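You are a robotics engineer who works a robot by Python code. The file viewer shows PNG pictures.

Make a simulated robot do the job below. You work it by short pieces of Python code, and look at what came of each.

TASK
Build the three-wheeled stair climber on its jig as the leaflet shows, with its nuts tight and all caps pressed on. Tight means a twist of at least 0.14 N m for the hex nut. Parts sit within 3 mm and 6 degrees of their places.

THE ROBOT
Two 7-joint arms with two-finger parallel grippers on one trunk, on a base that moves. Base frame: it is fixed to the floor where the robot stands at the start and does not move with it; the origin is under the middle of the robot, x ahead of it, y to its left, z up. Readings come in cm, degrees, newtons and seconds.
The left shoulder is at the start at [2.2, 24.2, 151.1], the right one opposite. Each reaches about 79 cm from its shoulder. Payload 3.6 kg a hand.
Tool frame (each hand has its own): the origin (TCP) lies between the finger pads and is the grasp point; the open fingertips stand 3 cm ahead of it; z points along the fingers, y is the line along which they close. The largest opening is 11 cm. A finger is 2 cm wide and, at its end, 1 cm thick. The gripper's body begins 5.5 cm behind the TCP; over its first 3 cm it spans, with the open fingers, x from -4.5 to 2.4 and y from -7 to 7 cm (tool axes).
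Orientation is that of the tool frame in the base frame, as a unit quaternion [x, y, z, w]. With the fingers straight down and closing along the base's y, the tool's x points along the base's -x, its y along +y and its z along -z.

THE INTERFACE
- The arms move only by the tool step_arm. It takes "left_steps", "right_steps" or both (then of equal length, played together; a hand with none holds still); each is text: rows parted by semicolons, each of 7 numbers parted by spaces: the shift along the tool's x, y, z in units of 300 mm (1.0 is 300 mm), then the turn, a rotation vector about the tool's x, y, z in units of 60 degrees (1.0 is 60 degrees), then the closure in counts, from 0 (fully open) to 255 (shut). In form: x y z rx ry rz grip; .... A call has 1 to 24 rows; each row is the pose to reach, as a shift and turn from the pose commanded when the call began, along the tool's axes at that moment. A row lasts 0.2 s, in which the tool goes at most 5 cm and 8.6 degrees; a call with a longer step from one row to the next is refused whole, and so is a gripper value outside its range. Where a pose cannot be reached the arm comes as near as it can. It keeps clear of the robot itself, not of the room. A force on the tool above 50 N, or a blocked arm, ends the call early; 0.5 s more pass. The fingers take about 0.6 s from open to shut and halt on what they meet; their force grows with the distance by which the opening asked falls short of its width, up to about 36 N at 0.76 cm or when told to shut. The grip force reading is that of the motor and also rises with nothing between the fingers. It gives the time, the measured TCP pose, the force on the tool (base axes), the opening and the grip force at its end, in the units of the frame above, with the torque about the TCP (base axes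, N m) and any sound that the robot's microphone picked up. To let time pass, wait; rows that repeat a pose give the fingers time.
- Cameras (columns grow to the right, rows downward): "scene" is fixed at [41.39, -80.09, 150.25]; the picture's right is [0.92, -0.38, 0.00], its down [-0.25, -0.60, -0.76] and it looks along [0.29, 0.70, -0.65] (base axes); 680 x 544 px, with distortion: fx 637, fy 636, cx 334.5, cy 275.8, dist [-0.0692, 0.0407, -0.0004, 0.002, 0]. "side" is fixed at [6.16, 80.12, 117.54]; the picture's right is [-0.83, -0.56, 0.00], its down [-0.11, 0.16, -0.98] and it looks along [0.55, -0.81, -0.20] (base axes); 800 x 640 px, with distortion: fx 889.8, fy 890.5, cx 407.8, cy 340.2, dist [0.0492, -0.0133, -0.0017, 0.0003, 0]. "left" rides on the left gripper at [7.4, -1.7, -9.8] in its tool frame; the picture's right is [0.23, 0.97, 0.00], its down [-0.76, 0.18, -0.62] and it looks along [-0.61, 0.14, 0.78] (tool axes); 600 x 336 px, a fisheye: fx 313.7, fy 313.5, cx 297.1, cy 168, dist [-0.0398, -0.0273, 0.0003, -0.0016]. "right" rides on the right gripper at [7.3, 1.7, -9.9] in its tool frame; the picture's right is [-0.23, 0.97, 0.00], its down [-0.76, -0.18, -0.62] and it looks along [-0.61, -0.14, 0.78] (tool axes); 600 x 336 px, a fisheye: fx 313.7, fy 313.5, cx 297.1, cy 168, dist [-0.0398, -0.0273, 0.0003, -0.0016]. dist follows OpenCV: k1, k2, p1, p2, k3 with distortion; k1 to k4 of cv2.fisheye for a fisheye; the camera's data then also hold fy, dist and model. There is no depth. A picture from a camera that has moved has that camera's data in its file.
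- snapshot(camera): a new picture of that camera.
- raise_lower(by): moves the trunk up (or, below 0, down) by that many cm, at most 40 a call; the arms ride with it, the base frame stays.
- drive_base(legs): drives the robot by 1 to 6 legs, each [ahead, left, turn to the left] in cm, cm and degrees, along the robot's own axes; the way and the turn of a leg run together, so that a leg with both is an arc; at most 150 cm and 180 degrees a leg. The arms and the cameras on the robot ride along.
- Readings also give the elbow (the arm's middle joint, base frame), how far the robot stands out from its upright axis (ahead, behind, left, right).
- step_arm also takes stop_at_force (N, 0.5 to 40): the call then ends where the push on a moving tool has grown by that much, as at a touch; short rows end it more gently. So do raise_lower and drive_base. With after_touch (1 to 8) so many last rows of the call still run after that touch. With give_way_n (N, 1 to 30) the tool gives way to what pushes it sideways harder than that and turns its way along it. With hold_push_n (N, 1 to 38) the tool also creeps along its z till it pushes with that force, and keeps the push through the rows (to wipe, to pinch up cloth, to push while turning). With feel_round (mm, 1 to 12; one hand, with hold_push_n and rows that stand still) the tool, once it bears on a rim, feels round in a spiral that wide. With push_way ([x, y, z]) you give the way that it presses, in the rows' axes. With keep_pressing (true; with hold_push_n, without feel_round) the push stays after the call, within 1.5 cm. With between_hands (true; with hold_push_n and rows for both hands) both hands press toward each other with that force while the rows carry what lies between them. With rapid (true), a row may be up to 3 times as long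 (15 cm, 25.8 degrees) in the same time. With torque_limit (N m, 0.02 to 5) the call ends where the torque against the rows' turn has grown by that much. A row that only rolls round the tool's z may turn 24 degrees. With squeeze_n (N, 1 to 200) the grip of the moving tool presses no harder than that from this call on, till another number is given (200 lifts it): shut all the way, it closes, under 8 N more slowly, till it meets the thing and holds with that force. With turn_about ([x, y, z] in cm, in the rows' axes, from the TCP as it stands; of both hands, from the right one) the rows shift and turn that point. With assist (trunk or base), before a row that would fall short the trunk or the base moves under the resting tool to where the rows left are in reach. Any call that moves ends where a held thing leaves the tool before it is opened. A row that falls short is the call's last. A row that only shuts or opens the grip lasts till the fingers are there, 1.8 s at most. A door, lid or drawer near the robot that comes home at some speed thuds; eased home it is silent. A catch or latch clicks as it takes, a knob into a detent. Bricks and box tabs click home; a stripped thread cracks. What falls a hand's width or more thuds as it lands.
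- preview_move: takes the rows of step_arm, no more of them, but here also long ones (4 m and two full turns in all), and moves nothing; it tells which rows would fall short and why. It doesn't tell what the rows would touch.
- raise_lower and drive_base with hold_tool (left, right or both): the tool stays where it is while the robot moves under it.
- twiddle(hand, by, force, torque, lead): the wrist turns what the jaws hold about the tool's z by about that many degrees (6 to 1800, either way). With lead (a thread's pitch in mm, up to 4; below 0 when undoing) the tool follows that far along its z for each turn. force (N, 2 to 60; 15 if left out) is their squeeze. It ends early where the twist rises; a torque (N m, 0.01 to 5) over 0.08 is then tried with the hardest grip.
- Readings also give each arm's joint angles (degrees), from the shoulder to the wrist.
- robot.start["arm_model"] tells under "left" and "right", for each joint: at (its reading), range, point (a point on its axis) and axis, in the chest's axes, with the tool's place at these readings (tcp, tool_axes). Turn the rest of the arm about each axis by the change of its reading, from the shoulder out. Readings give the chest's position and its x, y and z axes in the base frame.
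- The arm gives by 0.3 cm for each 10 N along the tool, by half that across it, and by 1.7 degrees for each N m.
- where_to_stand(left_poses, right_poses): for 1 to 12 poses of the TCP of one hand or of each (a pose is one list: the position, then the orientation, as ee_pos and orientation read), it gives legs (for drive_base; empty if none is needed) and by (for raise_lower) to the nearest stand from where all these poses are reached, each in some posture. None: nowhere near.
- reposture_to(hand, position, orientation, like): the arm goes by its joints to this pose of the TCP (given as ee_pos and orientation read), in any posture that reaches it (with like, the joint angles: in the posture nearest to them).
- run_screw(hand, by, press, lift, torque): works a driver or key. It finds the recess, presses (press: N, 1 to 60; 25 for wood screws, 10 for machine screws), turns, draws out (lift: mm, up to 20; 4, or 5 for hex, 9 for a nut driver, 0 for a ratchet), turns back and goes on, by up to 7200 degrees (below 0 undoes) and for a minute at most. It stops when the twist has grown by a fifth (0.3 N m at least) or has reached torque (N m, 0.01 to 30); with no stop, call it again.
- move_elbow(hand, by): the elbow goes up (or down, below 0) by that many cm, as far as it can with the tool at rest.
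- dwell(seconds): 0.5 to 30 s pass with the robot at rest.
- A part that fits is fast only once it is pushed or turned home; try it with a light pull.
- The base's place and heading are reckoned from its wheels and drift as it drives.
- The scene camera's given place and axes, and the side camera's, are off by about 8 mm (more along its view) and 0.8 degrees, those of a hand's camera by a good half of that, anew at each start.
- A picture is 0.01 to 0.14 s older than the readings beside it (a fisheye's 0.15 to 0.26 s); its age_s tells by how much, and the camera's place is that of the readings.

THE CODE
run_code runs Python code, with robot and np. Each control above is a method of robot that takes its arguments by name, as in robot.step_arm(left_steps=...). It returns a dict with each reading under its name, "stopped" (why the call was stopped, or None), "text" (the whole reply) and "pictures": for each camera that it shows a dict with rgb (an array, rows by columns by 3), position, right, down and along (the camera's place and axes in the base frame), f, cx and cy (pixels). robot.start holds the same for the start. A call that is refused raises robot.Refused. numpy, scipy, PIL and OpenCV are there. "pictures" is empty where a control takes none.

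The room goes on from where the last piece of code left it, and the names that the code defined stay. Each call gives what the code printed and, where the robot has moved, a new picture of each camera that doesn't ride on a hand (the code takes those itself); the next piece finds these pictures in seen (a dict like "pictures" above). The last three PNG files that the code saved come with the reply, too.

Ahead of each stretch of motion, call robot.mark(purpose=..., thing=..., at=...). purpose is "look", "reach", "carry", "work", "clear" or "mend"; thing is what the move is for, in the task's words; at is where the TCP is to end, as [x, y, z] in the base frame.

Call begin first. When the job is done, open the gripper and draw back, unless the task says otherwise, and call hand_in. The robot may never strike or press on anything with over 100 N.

Request:
begin()

```text
The code runs in /workdir/runs/start0.
time_s: 0.0
left_ee_pos: [43.21, 44.76, 111.23]
left_orientation: [0.0, 1.0, 0.0, -0.001]
left_force: [-0.7, -0.4, -0.7]
left_torque: [0.0, 0.0, 0.02]
left_opening: 11.0
left_grip_force: 0.0
left_joint angles: [26.0, 46.3, -23.5, 78.0, 85.9, -110.0, 42.4]
left_elbow: [14.06, 45.89, 131.8]
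right_ee_pos: [43.83, -30.54, 117.33]
right_orientation: [0.001, 1.0, 0.0, 0.0]
right_force: [0.2, 0.3, 0.3]
right_torque: [-0.02, 0.0, -0.02]
right_opening: 10.98
right_grip_force: 0.1
right_joint angles: [29.7, -12.5, 24.8, 96.2, 84.2, 160.2, 80.3]
right_elbow: [19.43, -18.69, 125.97]
trunk travel left (down, up): [-62.4, 13.9]
robot x, y, heading: [-0.52, -0.13, 0.1]
stands out: [49.1, 28.3, 53.3, 37.5]
chest position: [0.21, 0.04, 151.01]
chest axes: [[1.0, 0.0, -0.0051], [0.0, 1.0, -0.0001], [0.0051, 0.0001, 1.0]]
at 0 s; pictures: scene, side
```

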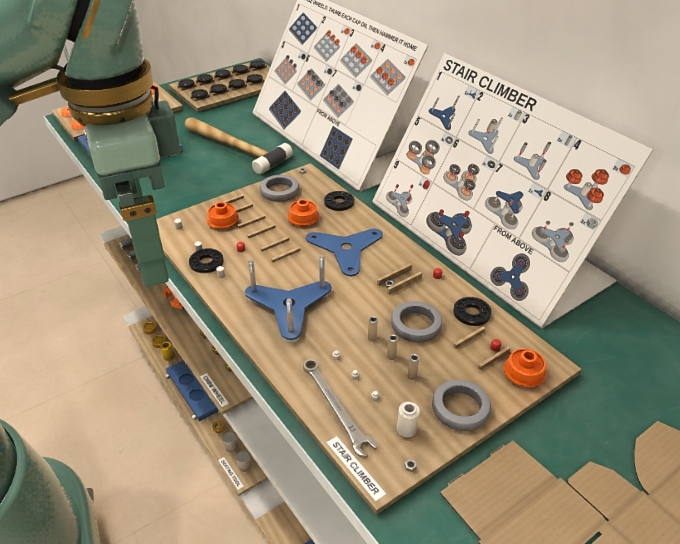

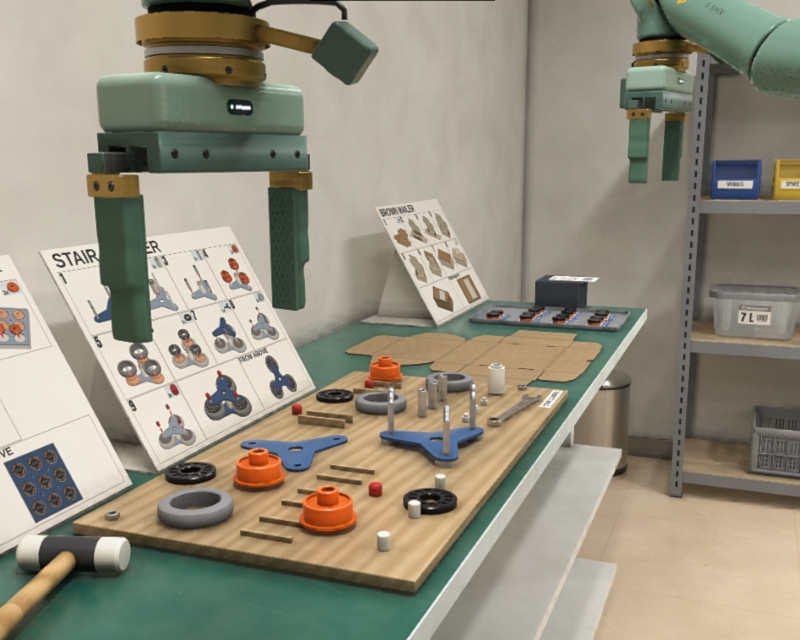

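```python
from PIL import Image
import cv2, json, os
print(os.getcwd())
print(robot.start.keys())
print(robot.start['text'] if 'text' in robot.start else '')
print(robot.start['arm_model'])
S={}
for c in ['scene','side','left','right']:
    r=robot.snapshot(camera=c)
    print(r['text'])
    S[c]=r['pictures'][c]
    print({k:v for k,v in S[c].items() if k!='rgb'})
def save(im,name,s=1,box=None):
    im=Image.fromarray(np.asarray(im).astype(np.uint8))
    if box: im=im.crop(box)
    if s!=1: im=im.resize((int(im.width*s),int(im.height*s)),Image.LANCZOS)
    im.save(name)
save(S['scene']['rgb'],'a.png',4,(370,40,670,330))
save(S['left']['rgb'],'b.png',2)
save(S['right']['rgb'],'c.png',2)
```

```text
/workdir/runs/start0
dict_keys(['stopped', 'text', 'time_s', 'left_ee_pos', 'left_orientation', 'left_force', 'left_torque', 'left_opening', 'left_grip_force', 'left_joint angles', 'left_elbow', 'right_ee_pos', 'right_orientation', 'right_force', 'right_torque', 'right_opening', 'right_grip_force', 'right_joint angles', 'right_elbow', 'trunk travel left (down, up)', 'robot x, y, heading', 'stands out', 'chest position', 'chest axes', 'pictures', 'arm_model'])
time_s: 0.0
left_ee_pos: [43.21, 44.76, 111.23]
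left_orientation: [0.0, 1.0, 0.0, -0.001]
left_force: [-0.7, -0.4, -0.7]
left_torque: [0.0, 0.0, 0.02]
left_opening: 11.0
left_grip_force: 0.0
left_joint angles: [26.0, 46.3, -23.5, 78.0, 85.9, -110.0, 42.4]
left_elbow: [14.06, 45.89, 131.8]
right_ee_pos: [43.83, -30.54, 117.33]
right_orientation: [0.001, 1.0, 0.0, 0.0]
right_force: [0.2, 0.3, 0.3]
right_torque: [-0.02, 0.0, -0.02]
right_opening: 10.98
right_grip_force: 0.1
right_joint angles: [29.7, -12.5, 24.8, 96.2, 84.2, 160.2, 80.3]
right_elbow: [19.43, -18.69, 125.97]
trunk travel left (down, up): [-62.4, 13.9]
robot x, y, heading: [-0.52, -0.13, 0.1]
stands out: [49.1, 28.3, 53.3, 37.5]
chest position: [0.21, 0.04, 151.01]
chest axes: [[1.0, 0.0, -0.0051], [0.0, 1.0, -0.0001], [0.0051, 0.0001, 1.0]]
{'left': {'at': [25.98, 46.3, -23.47, 77.96, 85.93, -109.99, 42.37], 'range': [[-66.0, 170.0], [-23.0, 147.0], [-147.0, 147.0], [2.0, 144.0], [-164.0, 164.0], [-164.0, 164.0], [-172.0, 172.0]], 'point': [[1.94, 17.35, 0.03], [1.94, 24.15, 0.03], [4.78, 30.92, -5.78], [14.16, 45.91, -18.92], [23.6, 47.05, -20.68], [43.05, 44.73, -20.48], [43.07, 44.73, -25.98]], 'axis': [[0.0, -1.0, -0.0001], [0.8988, -0.0001, 0.4383], [-0.3028, -0.7231, 0.6209], [-0.0673, -0.6336, -0.7707], [-0.9929, 0.1183, -0.0106], [-0.5854, -0.6402, 0.4976], [-0.0045, 0.0, 1.0]], 'slides': [False, False, False, False, False, False, False], 'tcp': [43.13, 44.73, -39.48], 'tool_axes': [[-1.0, -0.0008, -0.0045], [-0.0008, 1.0, 0.0], [0.0045, 0.0, -1.0]]}, 'right': {'at': [29.66, -12.53, 24.81, 96.18, 84.17, 160.2, 80.33], 'range': [[-66.0, 170.0], [-23.0, 147.0], [-147.0, 147.0], [2.0, 144.0], [-164.0, 164.0], [-164.0, 164.0], [-172.0, 172.0]], 'point': [[1.94, -17.39, 0.02], [1.94, -24.19, 0.02], [6.47, -22.16, -7.92], [19.45, -18.61, -25.36], [28.28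, -22.08, -23.47], [43.49, -30.51, -14.47], [43.52, -30.51, -19.97]], 'axis': [[0.0, -1.0, -0.0001], [-0.8688, 0.0001, -0.4951], [0.4833, 0.217, -0.8481], [-0.267, -0.8861, -0.3789], [0.7769, -0.4306, 0.4594], [0.8563, -0.1454, -0.4956], [0.0054, 0.0003, -1.0]], 'slides': [False, False, False, False, False, False, False], 'tcp': [43.59, -30.51, -33.47], 'tool_axes': [[-1.0, 0.0001, -0.0054], [0.0001, 1.0, 0.0003], [0.0054, 0.0003, -1.0]]}}
taken
{'position': array([ 41.39, -80.09, 150.25]), 'right': array([ 0.9242, -0.3818,  0.    ]), 'down': array([-0.2493, -0.6033, -0.7575]), 'along': array([ 0.2893,  0.7001, -0.6528]), 'f': 637.0, 'cx': 334.5, 'cy': 275.8, 'fy': 636.0, 'dist': array([-0.0692,  0.0407, -0.0004,  0.002 ,  0.    ]), 'model': 'radial', 'age_s': 0.045}
taken
{'position': array([  6.16,  80.12, 117.54]), 'right': array([-0.827 , -0.5621,  0.    ]), 'down': array([-0.1116,  0.1641, -0.9801]), 'along': array([ 0.551 , -0.8106, -0.1985]), 'f': 889.8, 'cx': 407.8, 'cy': 340.2, 'fy': 890.5, 'dist': array([ 0.0492, -0.0133, -0.0017,  0.0003,  0.    ]), 'model': 'radial', 'age_s': 0.05}
taken
{'position': array([ 35.67,  43.01, 121.14]), 'right': array([-2.280e-01,  9.737e-01, -6.000e-04]), 'down': array([0.7633, 0.1792, 0.6206]), 'along': array([ 0.6044,  0.1411, -0.7841]), 'f': 313.7, 'cx': 297.1, 'cy': 168.0, 'fy': 313.5, 'dist': array([-0.0398, -0.0273,  0.0003, -0.0016]), 'model': 'fisheye', 'age_s': 0.204}
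taken
{'position': array([ 36.44, -28.61, 127.08]), 'right': array([2.275e-01, 9.738e-01, 2.000e-04]), 'down': array([ 0.762 , -0.1781,  0.6226]), 'along': array([ 0.6063, -0.1415, -0.7826]), 'f': 313.7, 'cx': 297.1, 'cy': 168.0, 'fy': 313.5, 'dist': array([-0.0398, -0.0273,  0.0003, -0.0016]), 'model': 'fisheye', 'age_s': 0.202}
at 0 s; pictures: a.png, b.png, c.png
```

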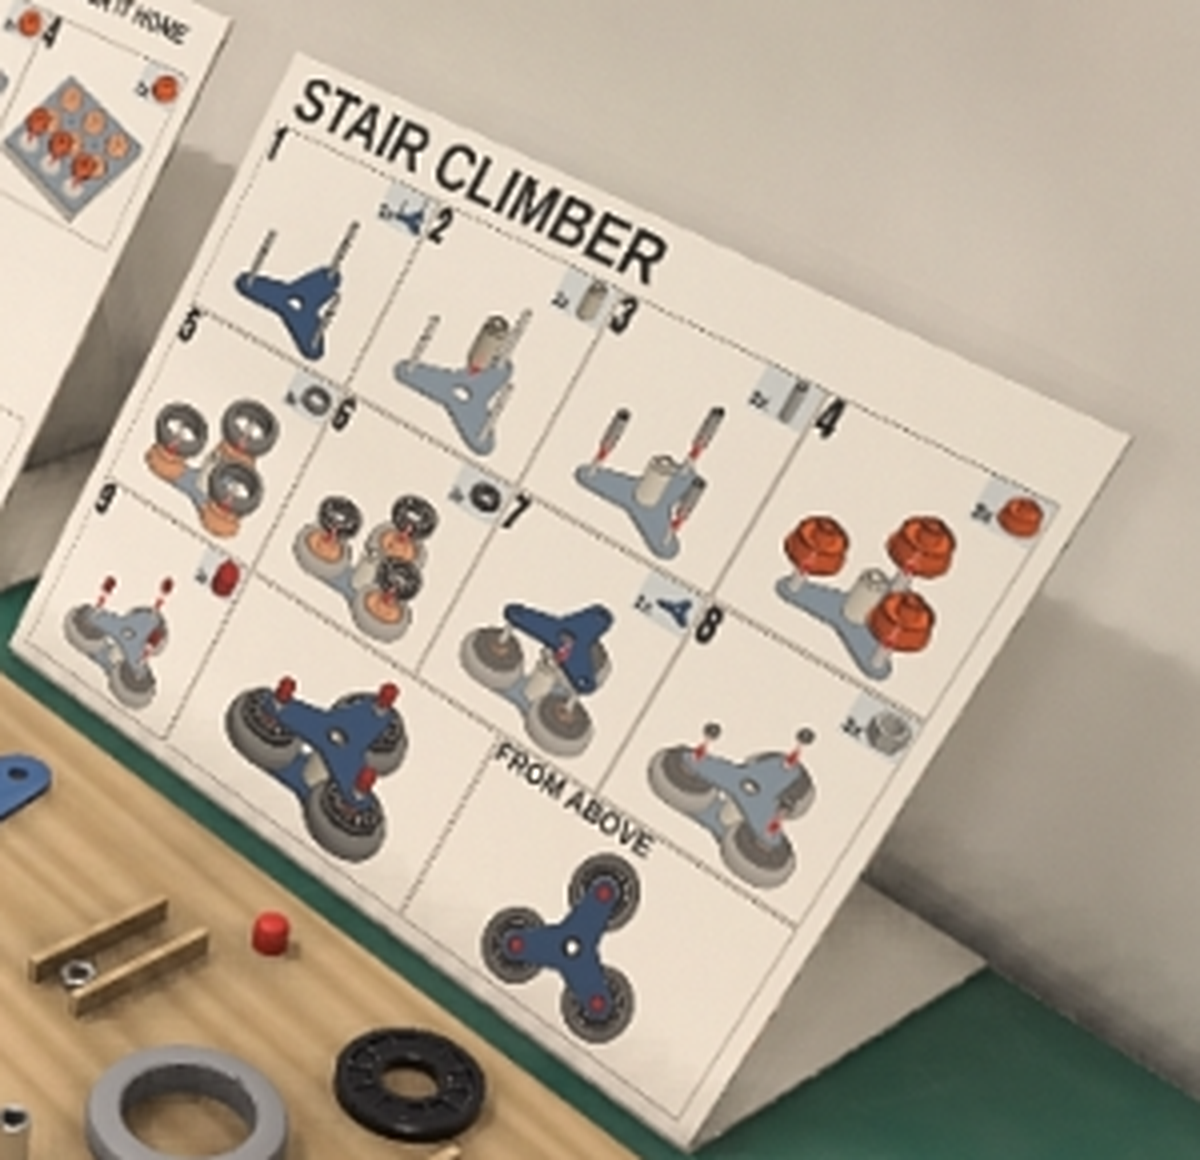

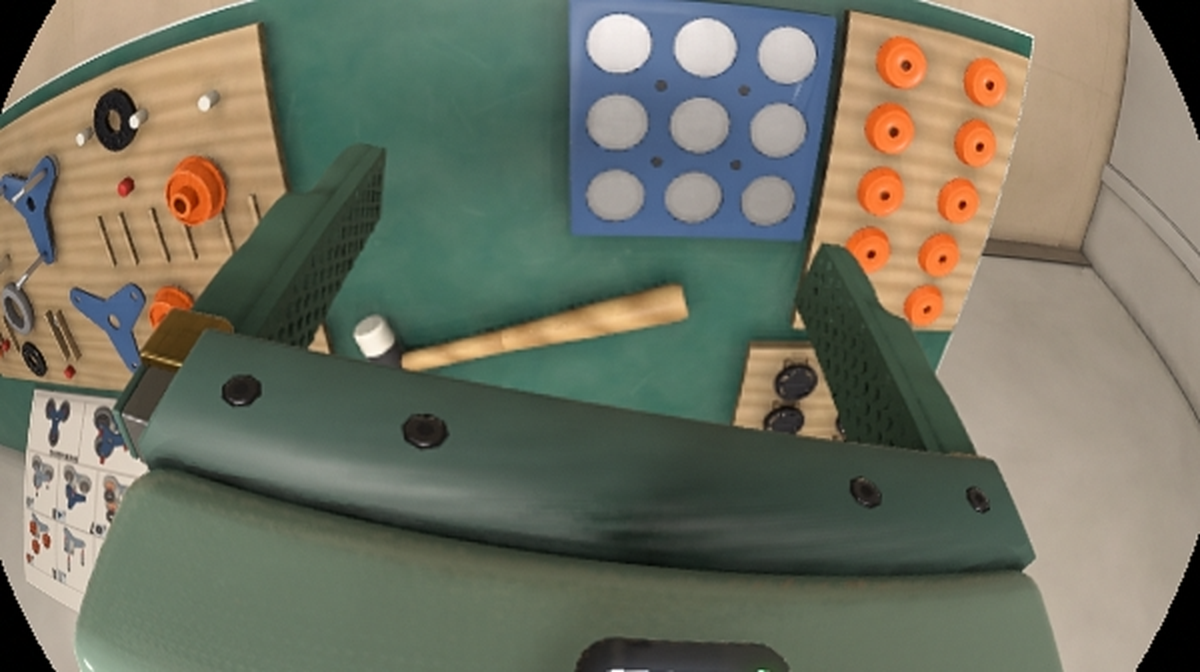

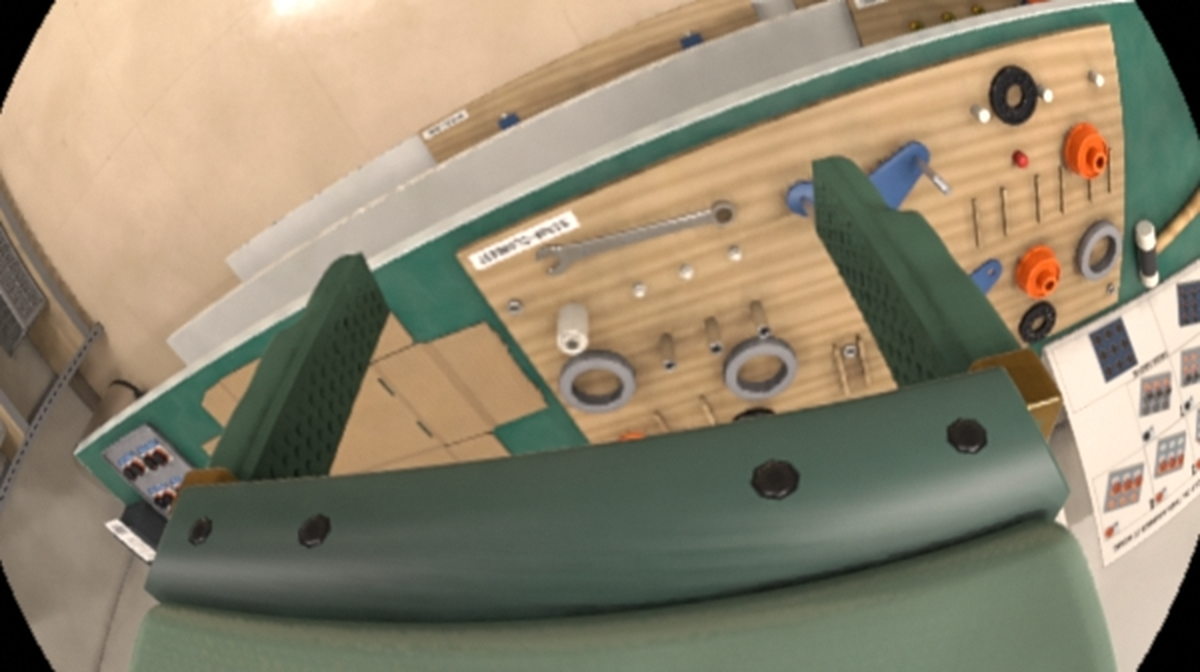

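```python
save(S['scene']['rgb'],'a.png',5,(150,150,430,370))
save(S['scene']['rgb'],'b.png',5,(290,250,590,520))
save(S['side']['rgb'],'c.png',3,(60,330,590,600))
```

```text
at 0 s; pictures: a.png, b.png, c.png
```

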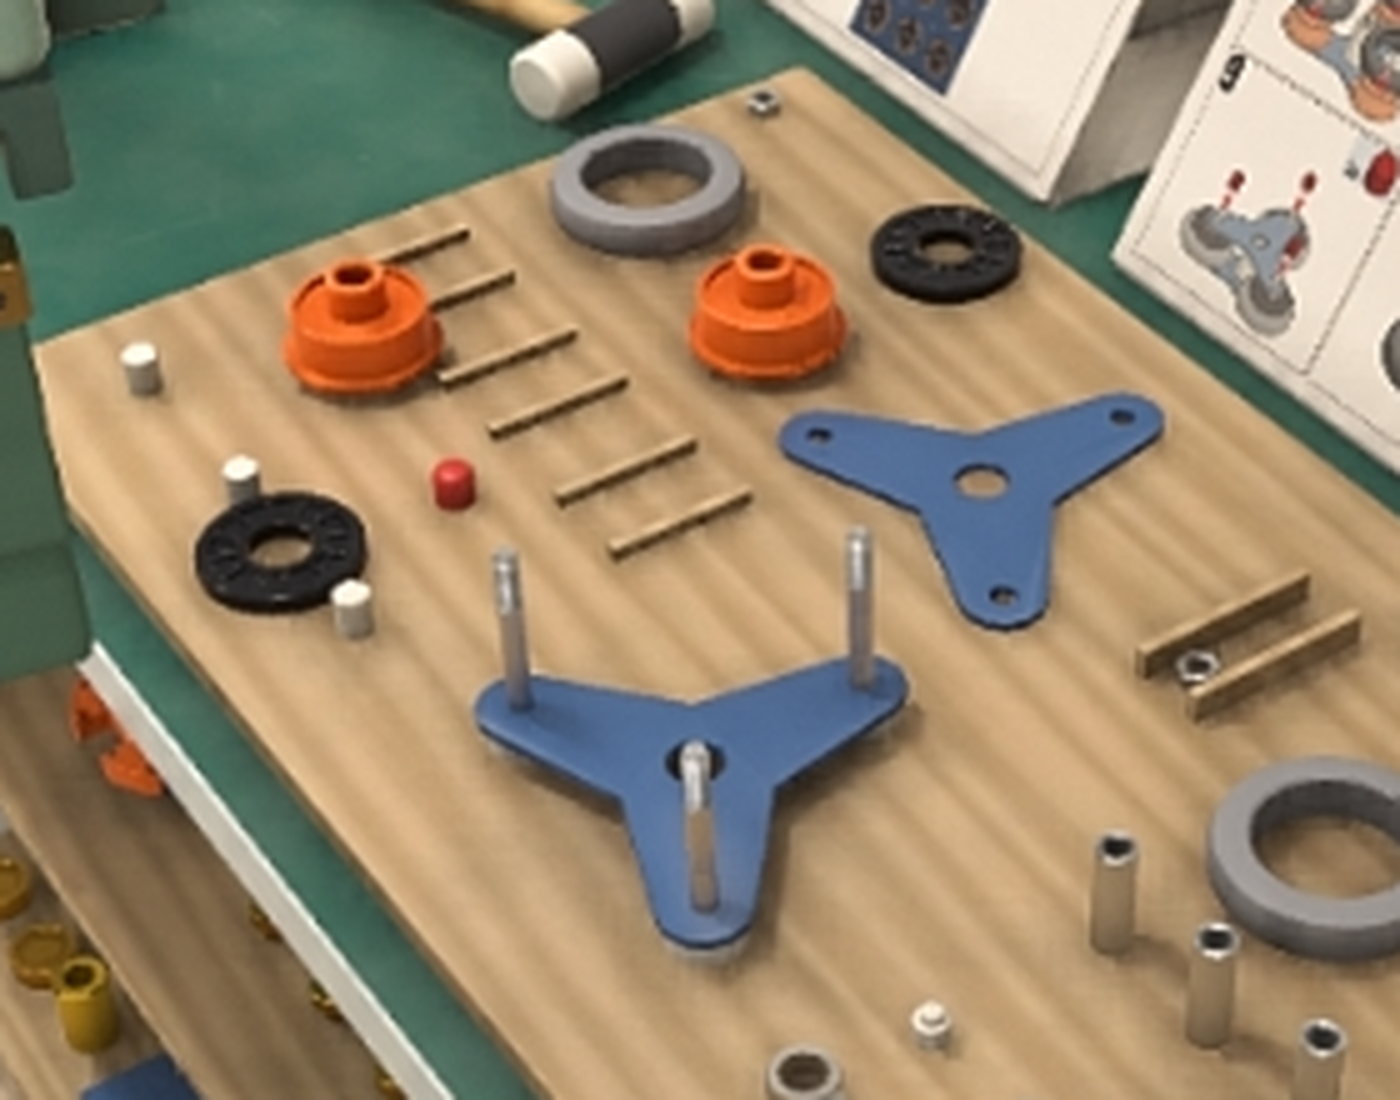

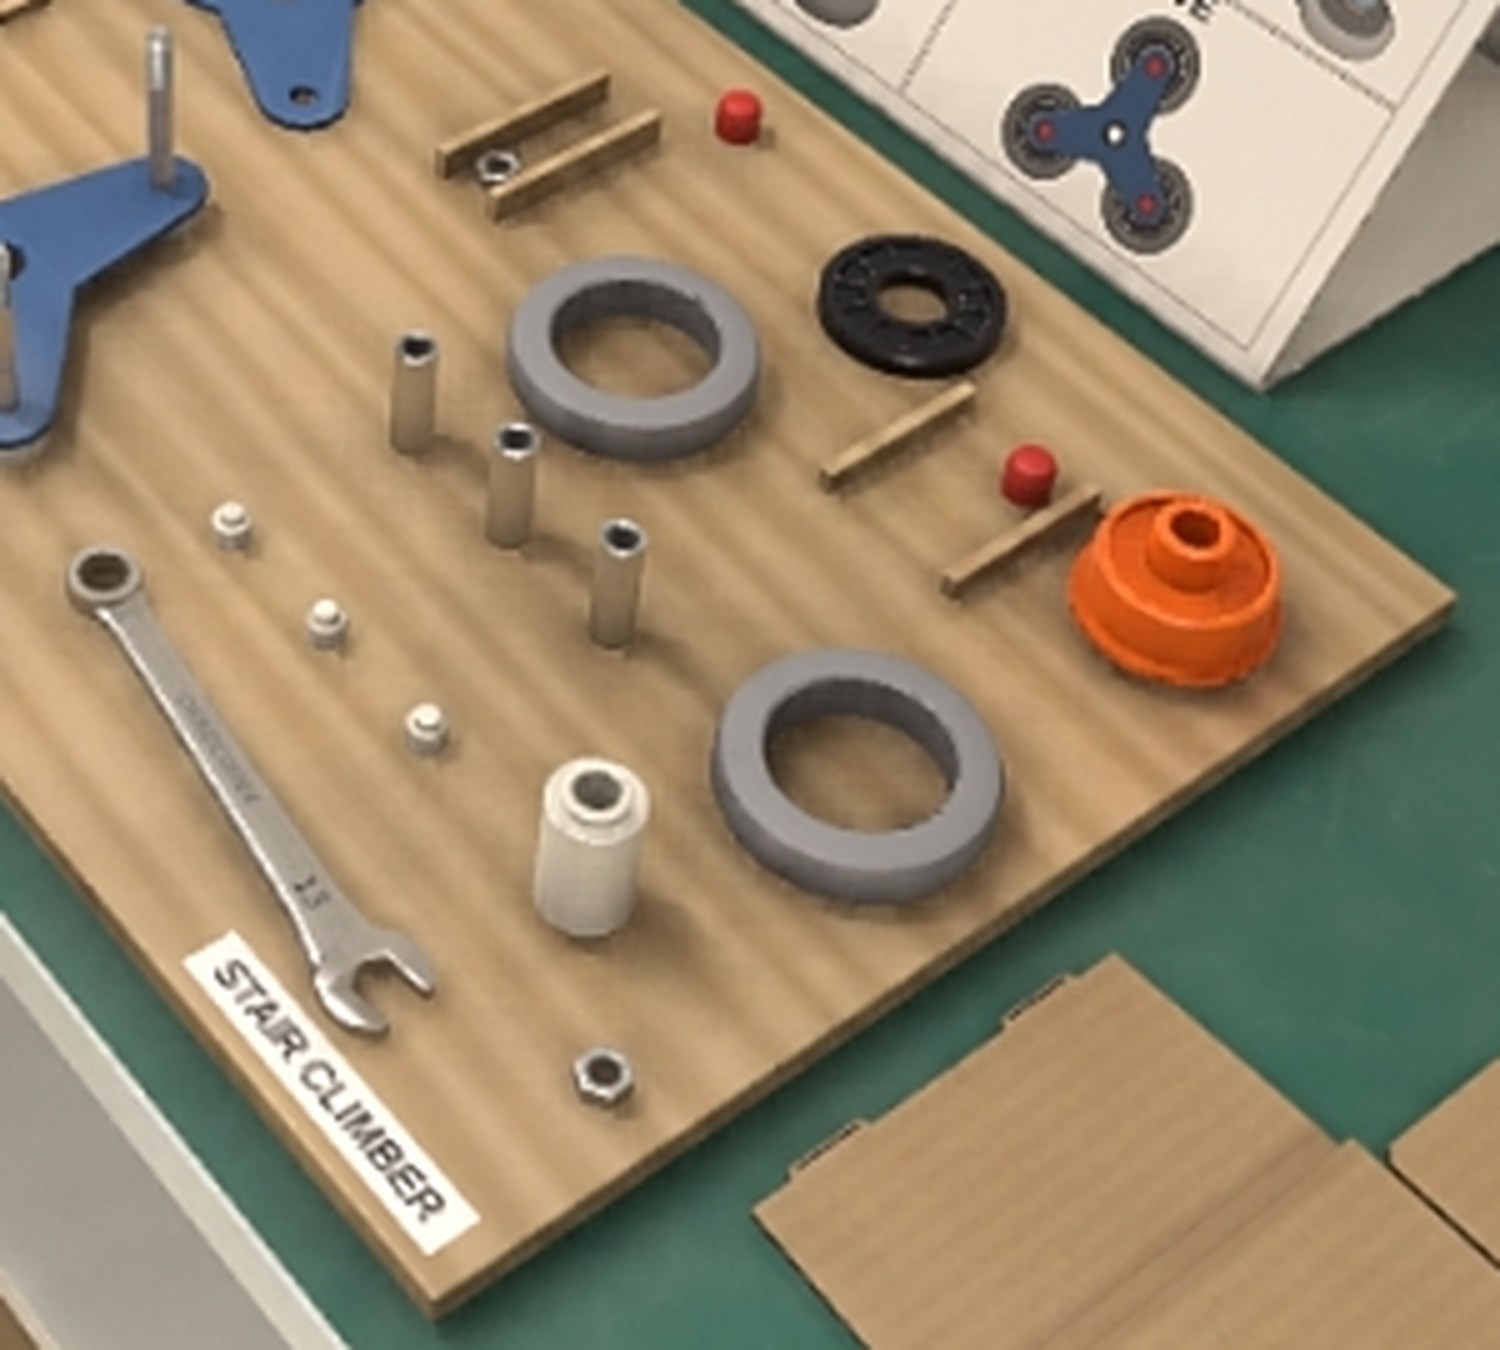

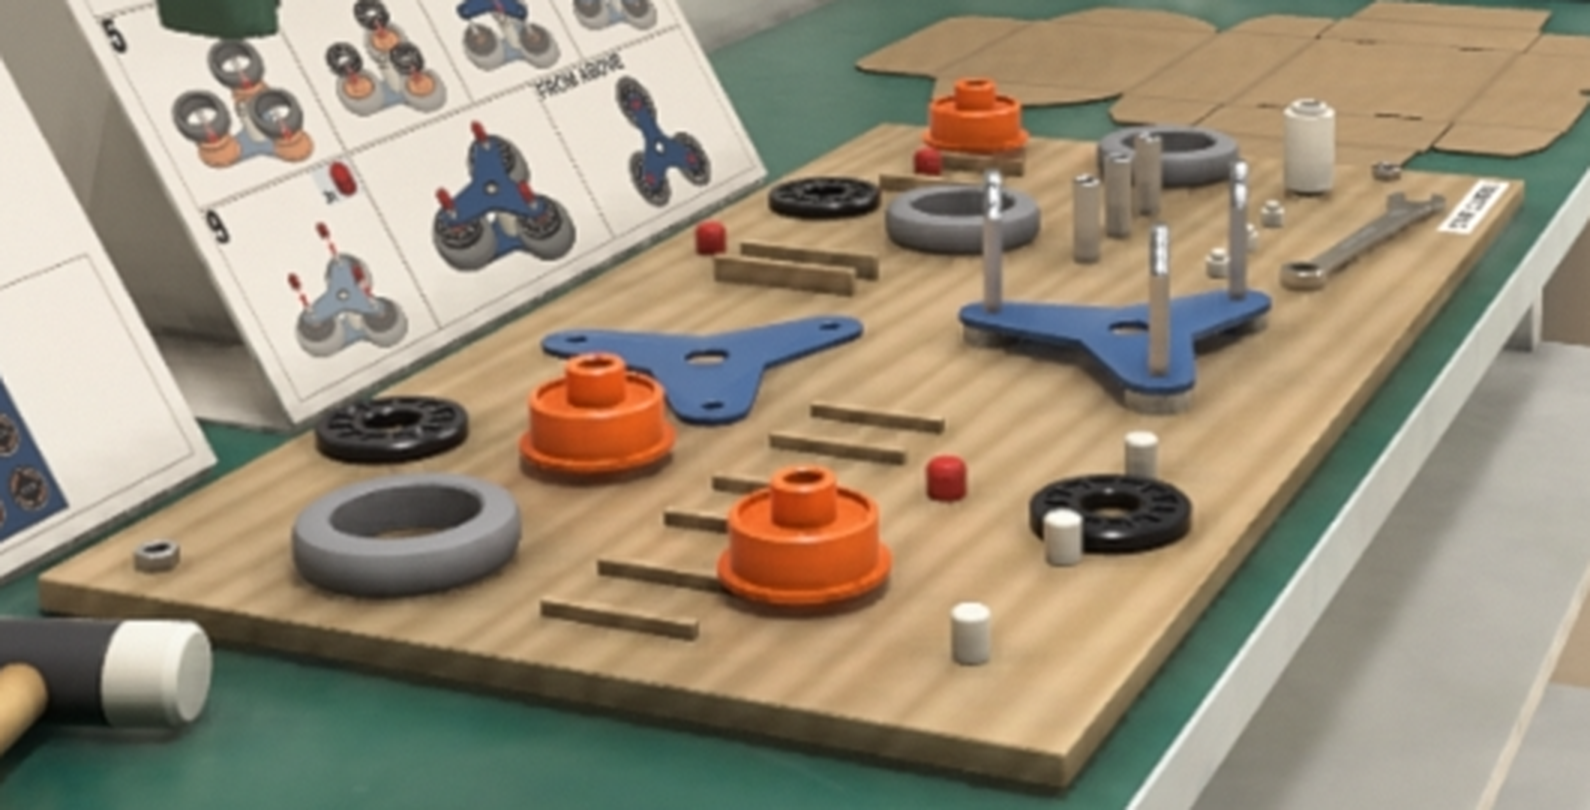

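```python
from scipy.spatial.transform import Rotation as Rot
def camK(c): return np.array([[c['f'],0,c['cx']],[0,c['fy'],c['cy']],[0,0,1.]])
def camR(c):
    R=np.array([c['right'],c['down'],c['along']],float)
    U,_,Vt=np.linalg.svd(R); return U@Vt   # rows: axes in base
def undist(c,uv):
    uv=np.asarray(uv,float).reshape(-1,1,2)
    if c['model']=='fisheye':
        return cv2.fisheye.undistortPoints(uv,camK(c),np.array(c['dist'],float)).reshape(-1,2)
    return cv2.undistortPointsIter(uv,camK(c),np.array(c['dist'],float),None,None,(3,50,1e-9)).reshape(-1,2)
def rays(c,uv):
    n=undist(c,uv); d=np.c_[n,np.ones(len(n))]@camR(c)
    return d/np.linalg.norm(d,axis=1,keepdims=True)
def proj(c,P):
    P=np.asarray(P,float).reshape(-1,3)
    X=(P-c['position'])@camR(c).T
    if c['model']=='fisheye':
        r=np.hypot(X[:,0],X[:,1]); th=np.arctan2(r,X[:,2]); k=c['dist']
        td=th*(1+k[0]*th**2+k[1]*th**4+k[2]*th**6+k[3]*th**8)
        s=td/np.maximum(r,1e-12)
        return np.c_[c['f']*X[:,0]*s+c['cx'],c['fy']*X[:,1]*s+c['cy']]
    x=X[:,0]/X[:,2]; y=X[:,1]/X[:,2]; k1,k2,p1,p2,k3=c['dist']; r2=x*x+y*y
    s=1+k1*r2+k2*r2**2+k3*r2**3
    xd=x*s+2*p1*x*y+p2*(r2+2*x*x); yd=y*s+p1*(r2+2*y*y)+2*p2*x*y
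    return np.c_[c['f']*xd+c['cx'],c['fy']*yd+c['cy']]
def onz(c,uv,z):
    d=rays(c,uv); t=(z-c['position'][2])/d[:,2]
    return c['position']+d*t[:,None]
def tri(obs):
    A=np.zeros((3,3)); b=np.zeros(3)
    for c,uv in obs:
        d=rays(c,uv)[0]; M=np.eye(3)-np.outer(d,d); A+=M; b+=M@c['position']
    P=np.linalg.solve(A,b)
    return P,[np.round(proj(c,P)[0]-uv,1) for c,uv in obs]
# average several frames
def avg(cam,n=6):
    ps=[robot.snapshot(camera=cam)['pictures'][cam] for i in range(n)]
    p=dict(ps[0]); p['rgb']=np.mean([q['rgb'].astype(float) for q in ps],0)
    p['noise']=np.std([q['rgb'].astype(float) for q in ps],0).mean()
    return p
for c in ['scene','side','left','right']:
    S[c]=avg(c); print(c,S[c]['noise'])
src=np.float32([[370+297/4,40+53/4],[370+1132/4,40+437/4],[370+692/4,40+1152/4],[370+10/4,40+650/4]])-0.5
H=cv2.getPerspectiveTransform(src,np.float32([[0,0],[1500,0],[1500,1100],[0,1100]]))
save(np.clip(cv2.warpPerspective(S['scene']['rgb'].astype(np.float32),H,(1500,1100),flags=cv2.INTER_LANCZOS4),0,255),'a.png')
save(S['side']['rgb'],'b.png',5,(30,220,330,480))
```

```text
scene 0.6648330673553275
side 0.6666357324908219
left 2.299328610867353
right 7.745357766096273
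at 0 s; pictures: a.png, b.png
```

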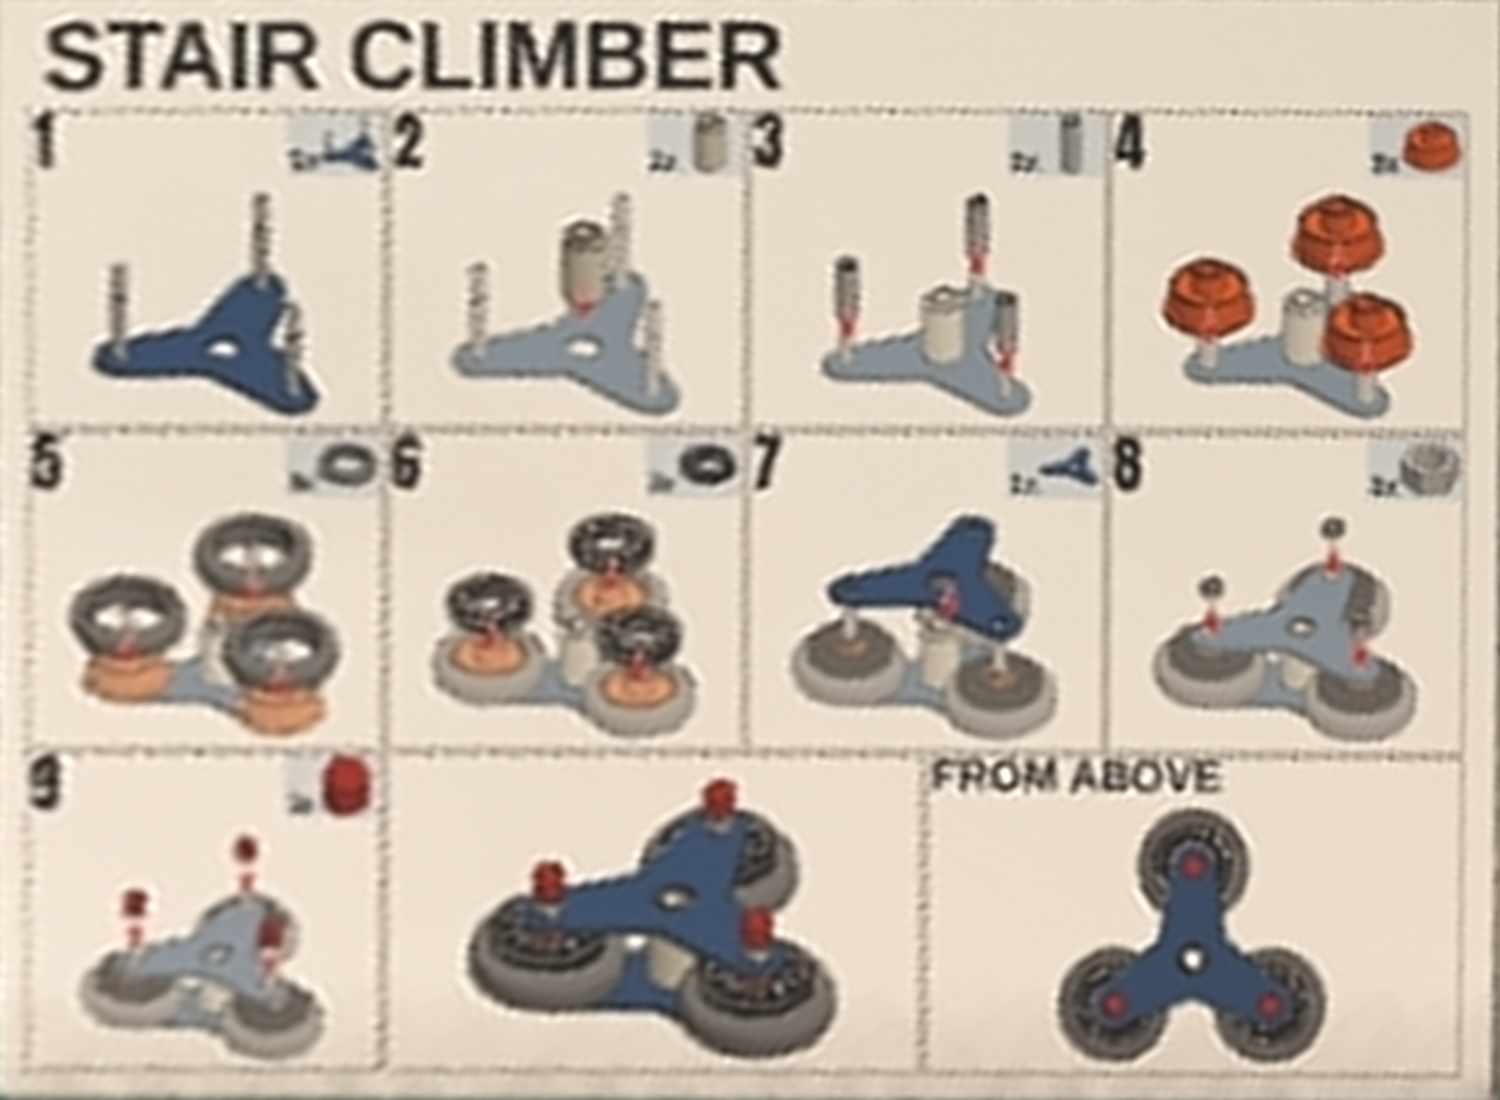

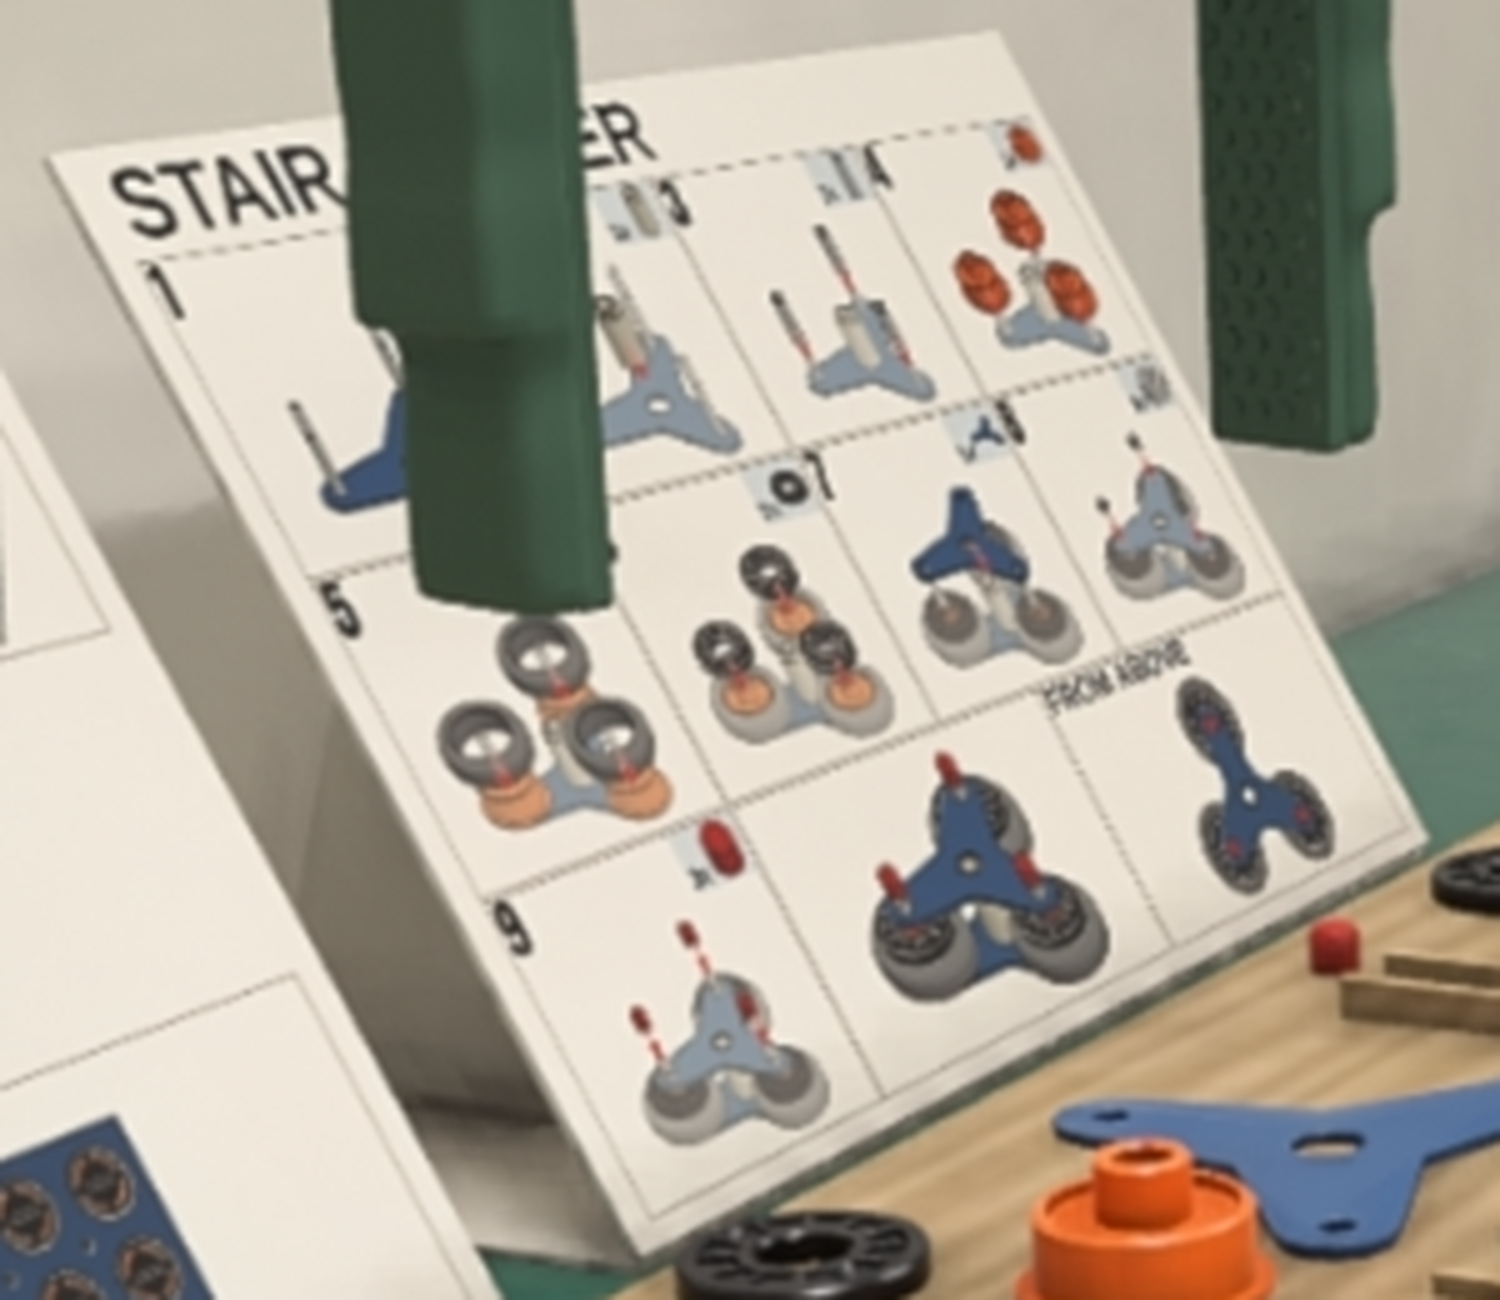

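```python
from PIL import ImageDraw, ImageFont
def zoom(c,box,s,name=None,marks=None,grid=10,gamma=1.0):
    x0,y0,x1,y1=[int(v) for v in box]
    im=np.clip(c['rgb'],0,255).astype(np.float32)
    if gamma!=1: im=255*(im/255)**gamma
    M=np.array([[1/s,0,x0],[0,1/s,y0]],np.float32)  # out pixel -> source pixel (centres)
    o=cv2.warpAffine(im,M,(int((x1-x0)*s),int((y1-y0)*s)),flags=cv2.INTER_CUBIC|cv2.WARP_INVERSE_MAP)
    I=Image.fromarray(np.clip(o,0,255).astype(np.uint8)); d=ImageDraw.Draw(I)
    if grid:
        for x in range((x0//grid+1)*grid,x1,grid):
            d.line([((x-x0)*s,0),((x-x0)*s,8)],fill=(255,255,0)); d.text(((x-x0)*s+2,8),str(x),fill=(255,255,0))
        for y in range((y0//grid+1)*grid,y1,grid):
            d.line([(0,(y-y0)*s),(8,(y-y0)*s)],fill=(255,255,0)); d.text((10,(y-y0)*s-5),str(y),fill=(255,255,0))
    if marks is not None:
        for m in marks:
            col=(0,255,0)
            if isinstance(m,tuple): m,col=m
            m=np.asarray(m).reshape(-1,2)
            for p in m:
                X,Y=(p[0]-x0)*s,(p[1]-y0)*s
                r=1 if len(m)>12 else 2
                d.ellipse([X-r,Y-r,X+r,Y+r],fill=col)
    if name: I.save(name)
    return I
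S['right']=avg('right',30); S['left']=avg('left',10)
zoom(S['right'],(220,80,460,230),6,'a.png')
zoom(S['right'],(400,0,600,190),6,'b.png')
zoom(S['left'],(0,0,180,210),6,'c.png')
```

```text
at 0 s; pictures: a.png, b.png, c.png
```

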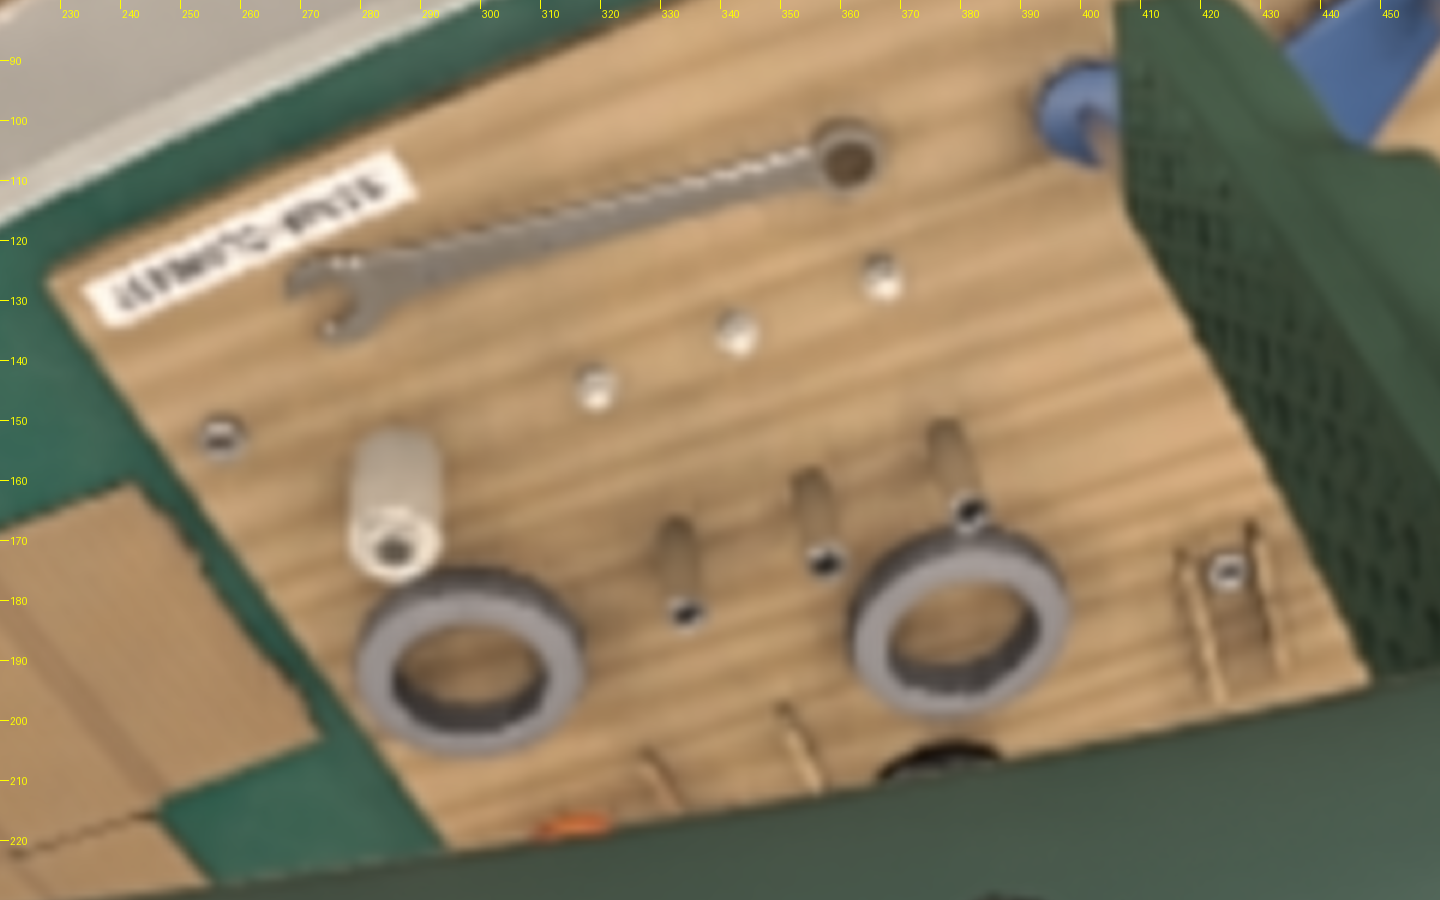

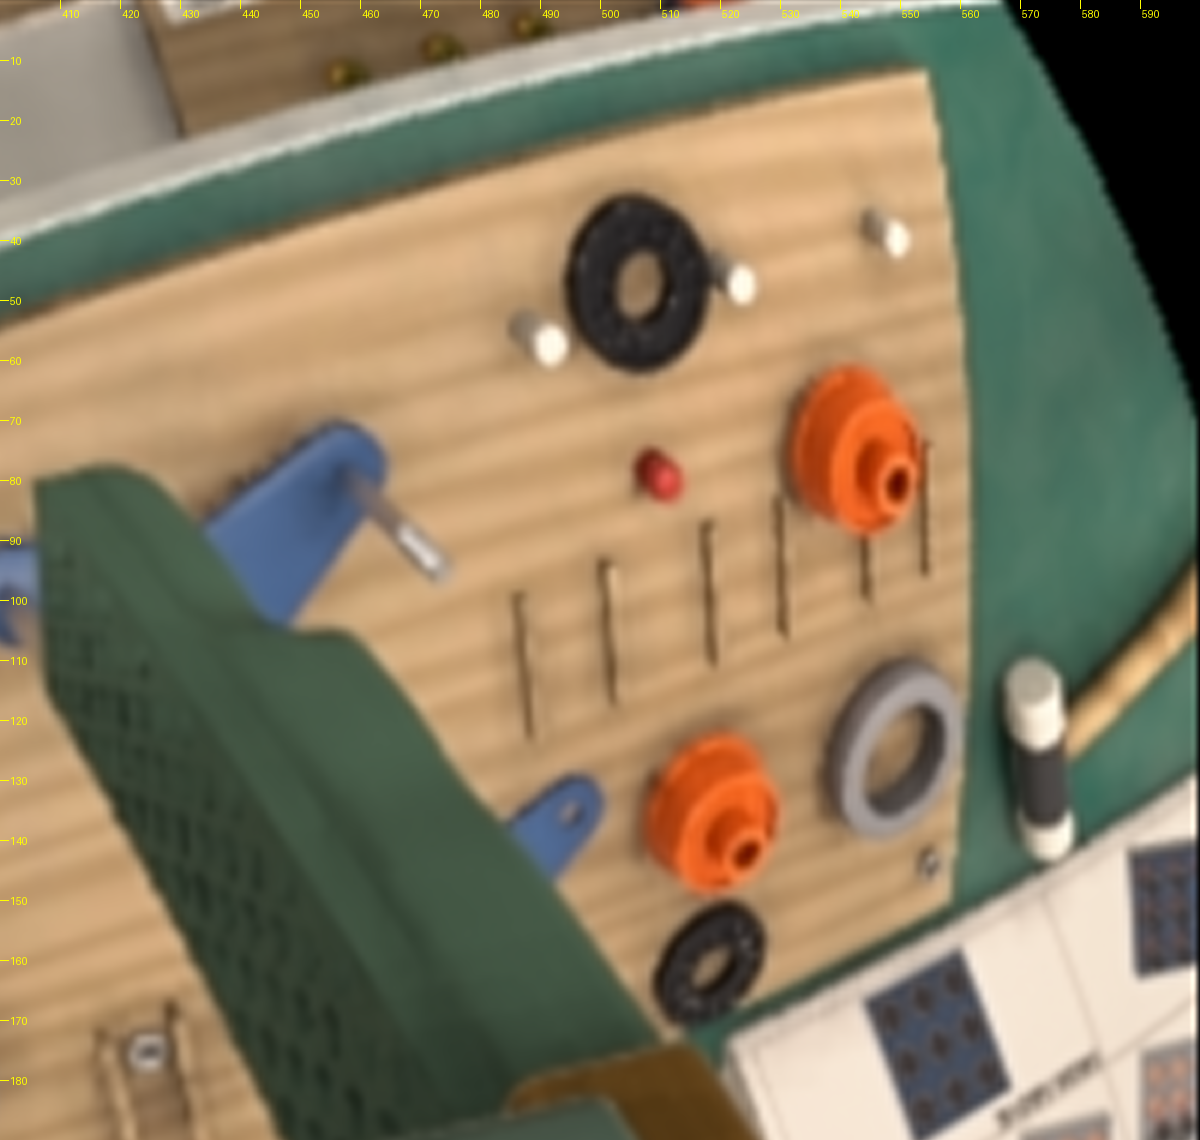

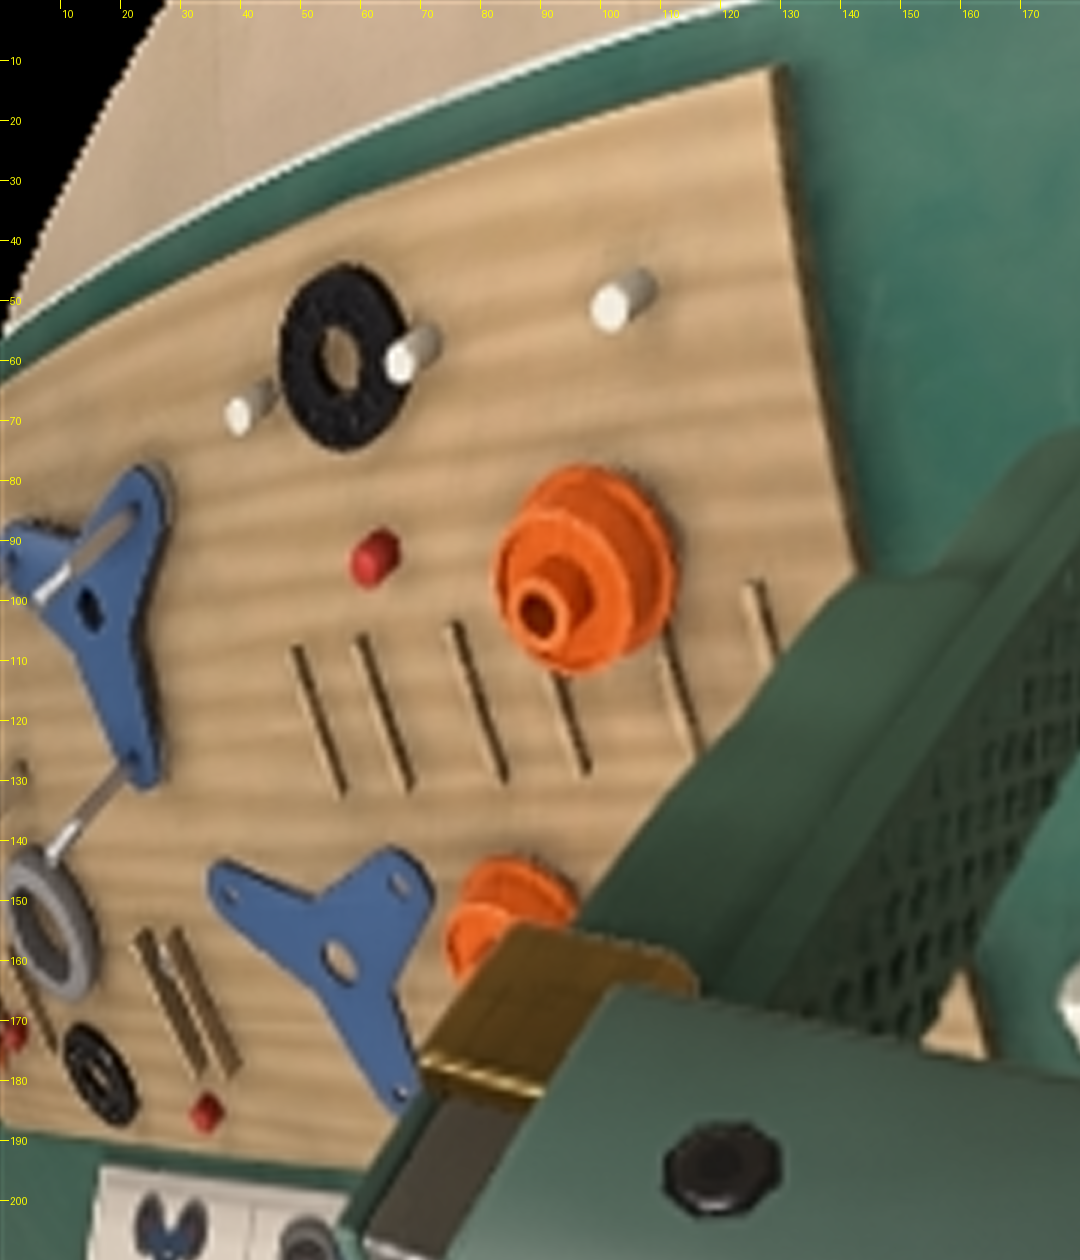

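```python
zoom(S['scene'],(150,155,400,350),6,'a.png')
zoom(S['scene'],(340,250,590,520),5,'b.png')
zoom(S['side'],(270,340,580,480),5,'c.png')
```

```text
at 0 s; pictures: a.png, b.png, c.png
```

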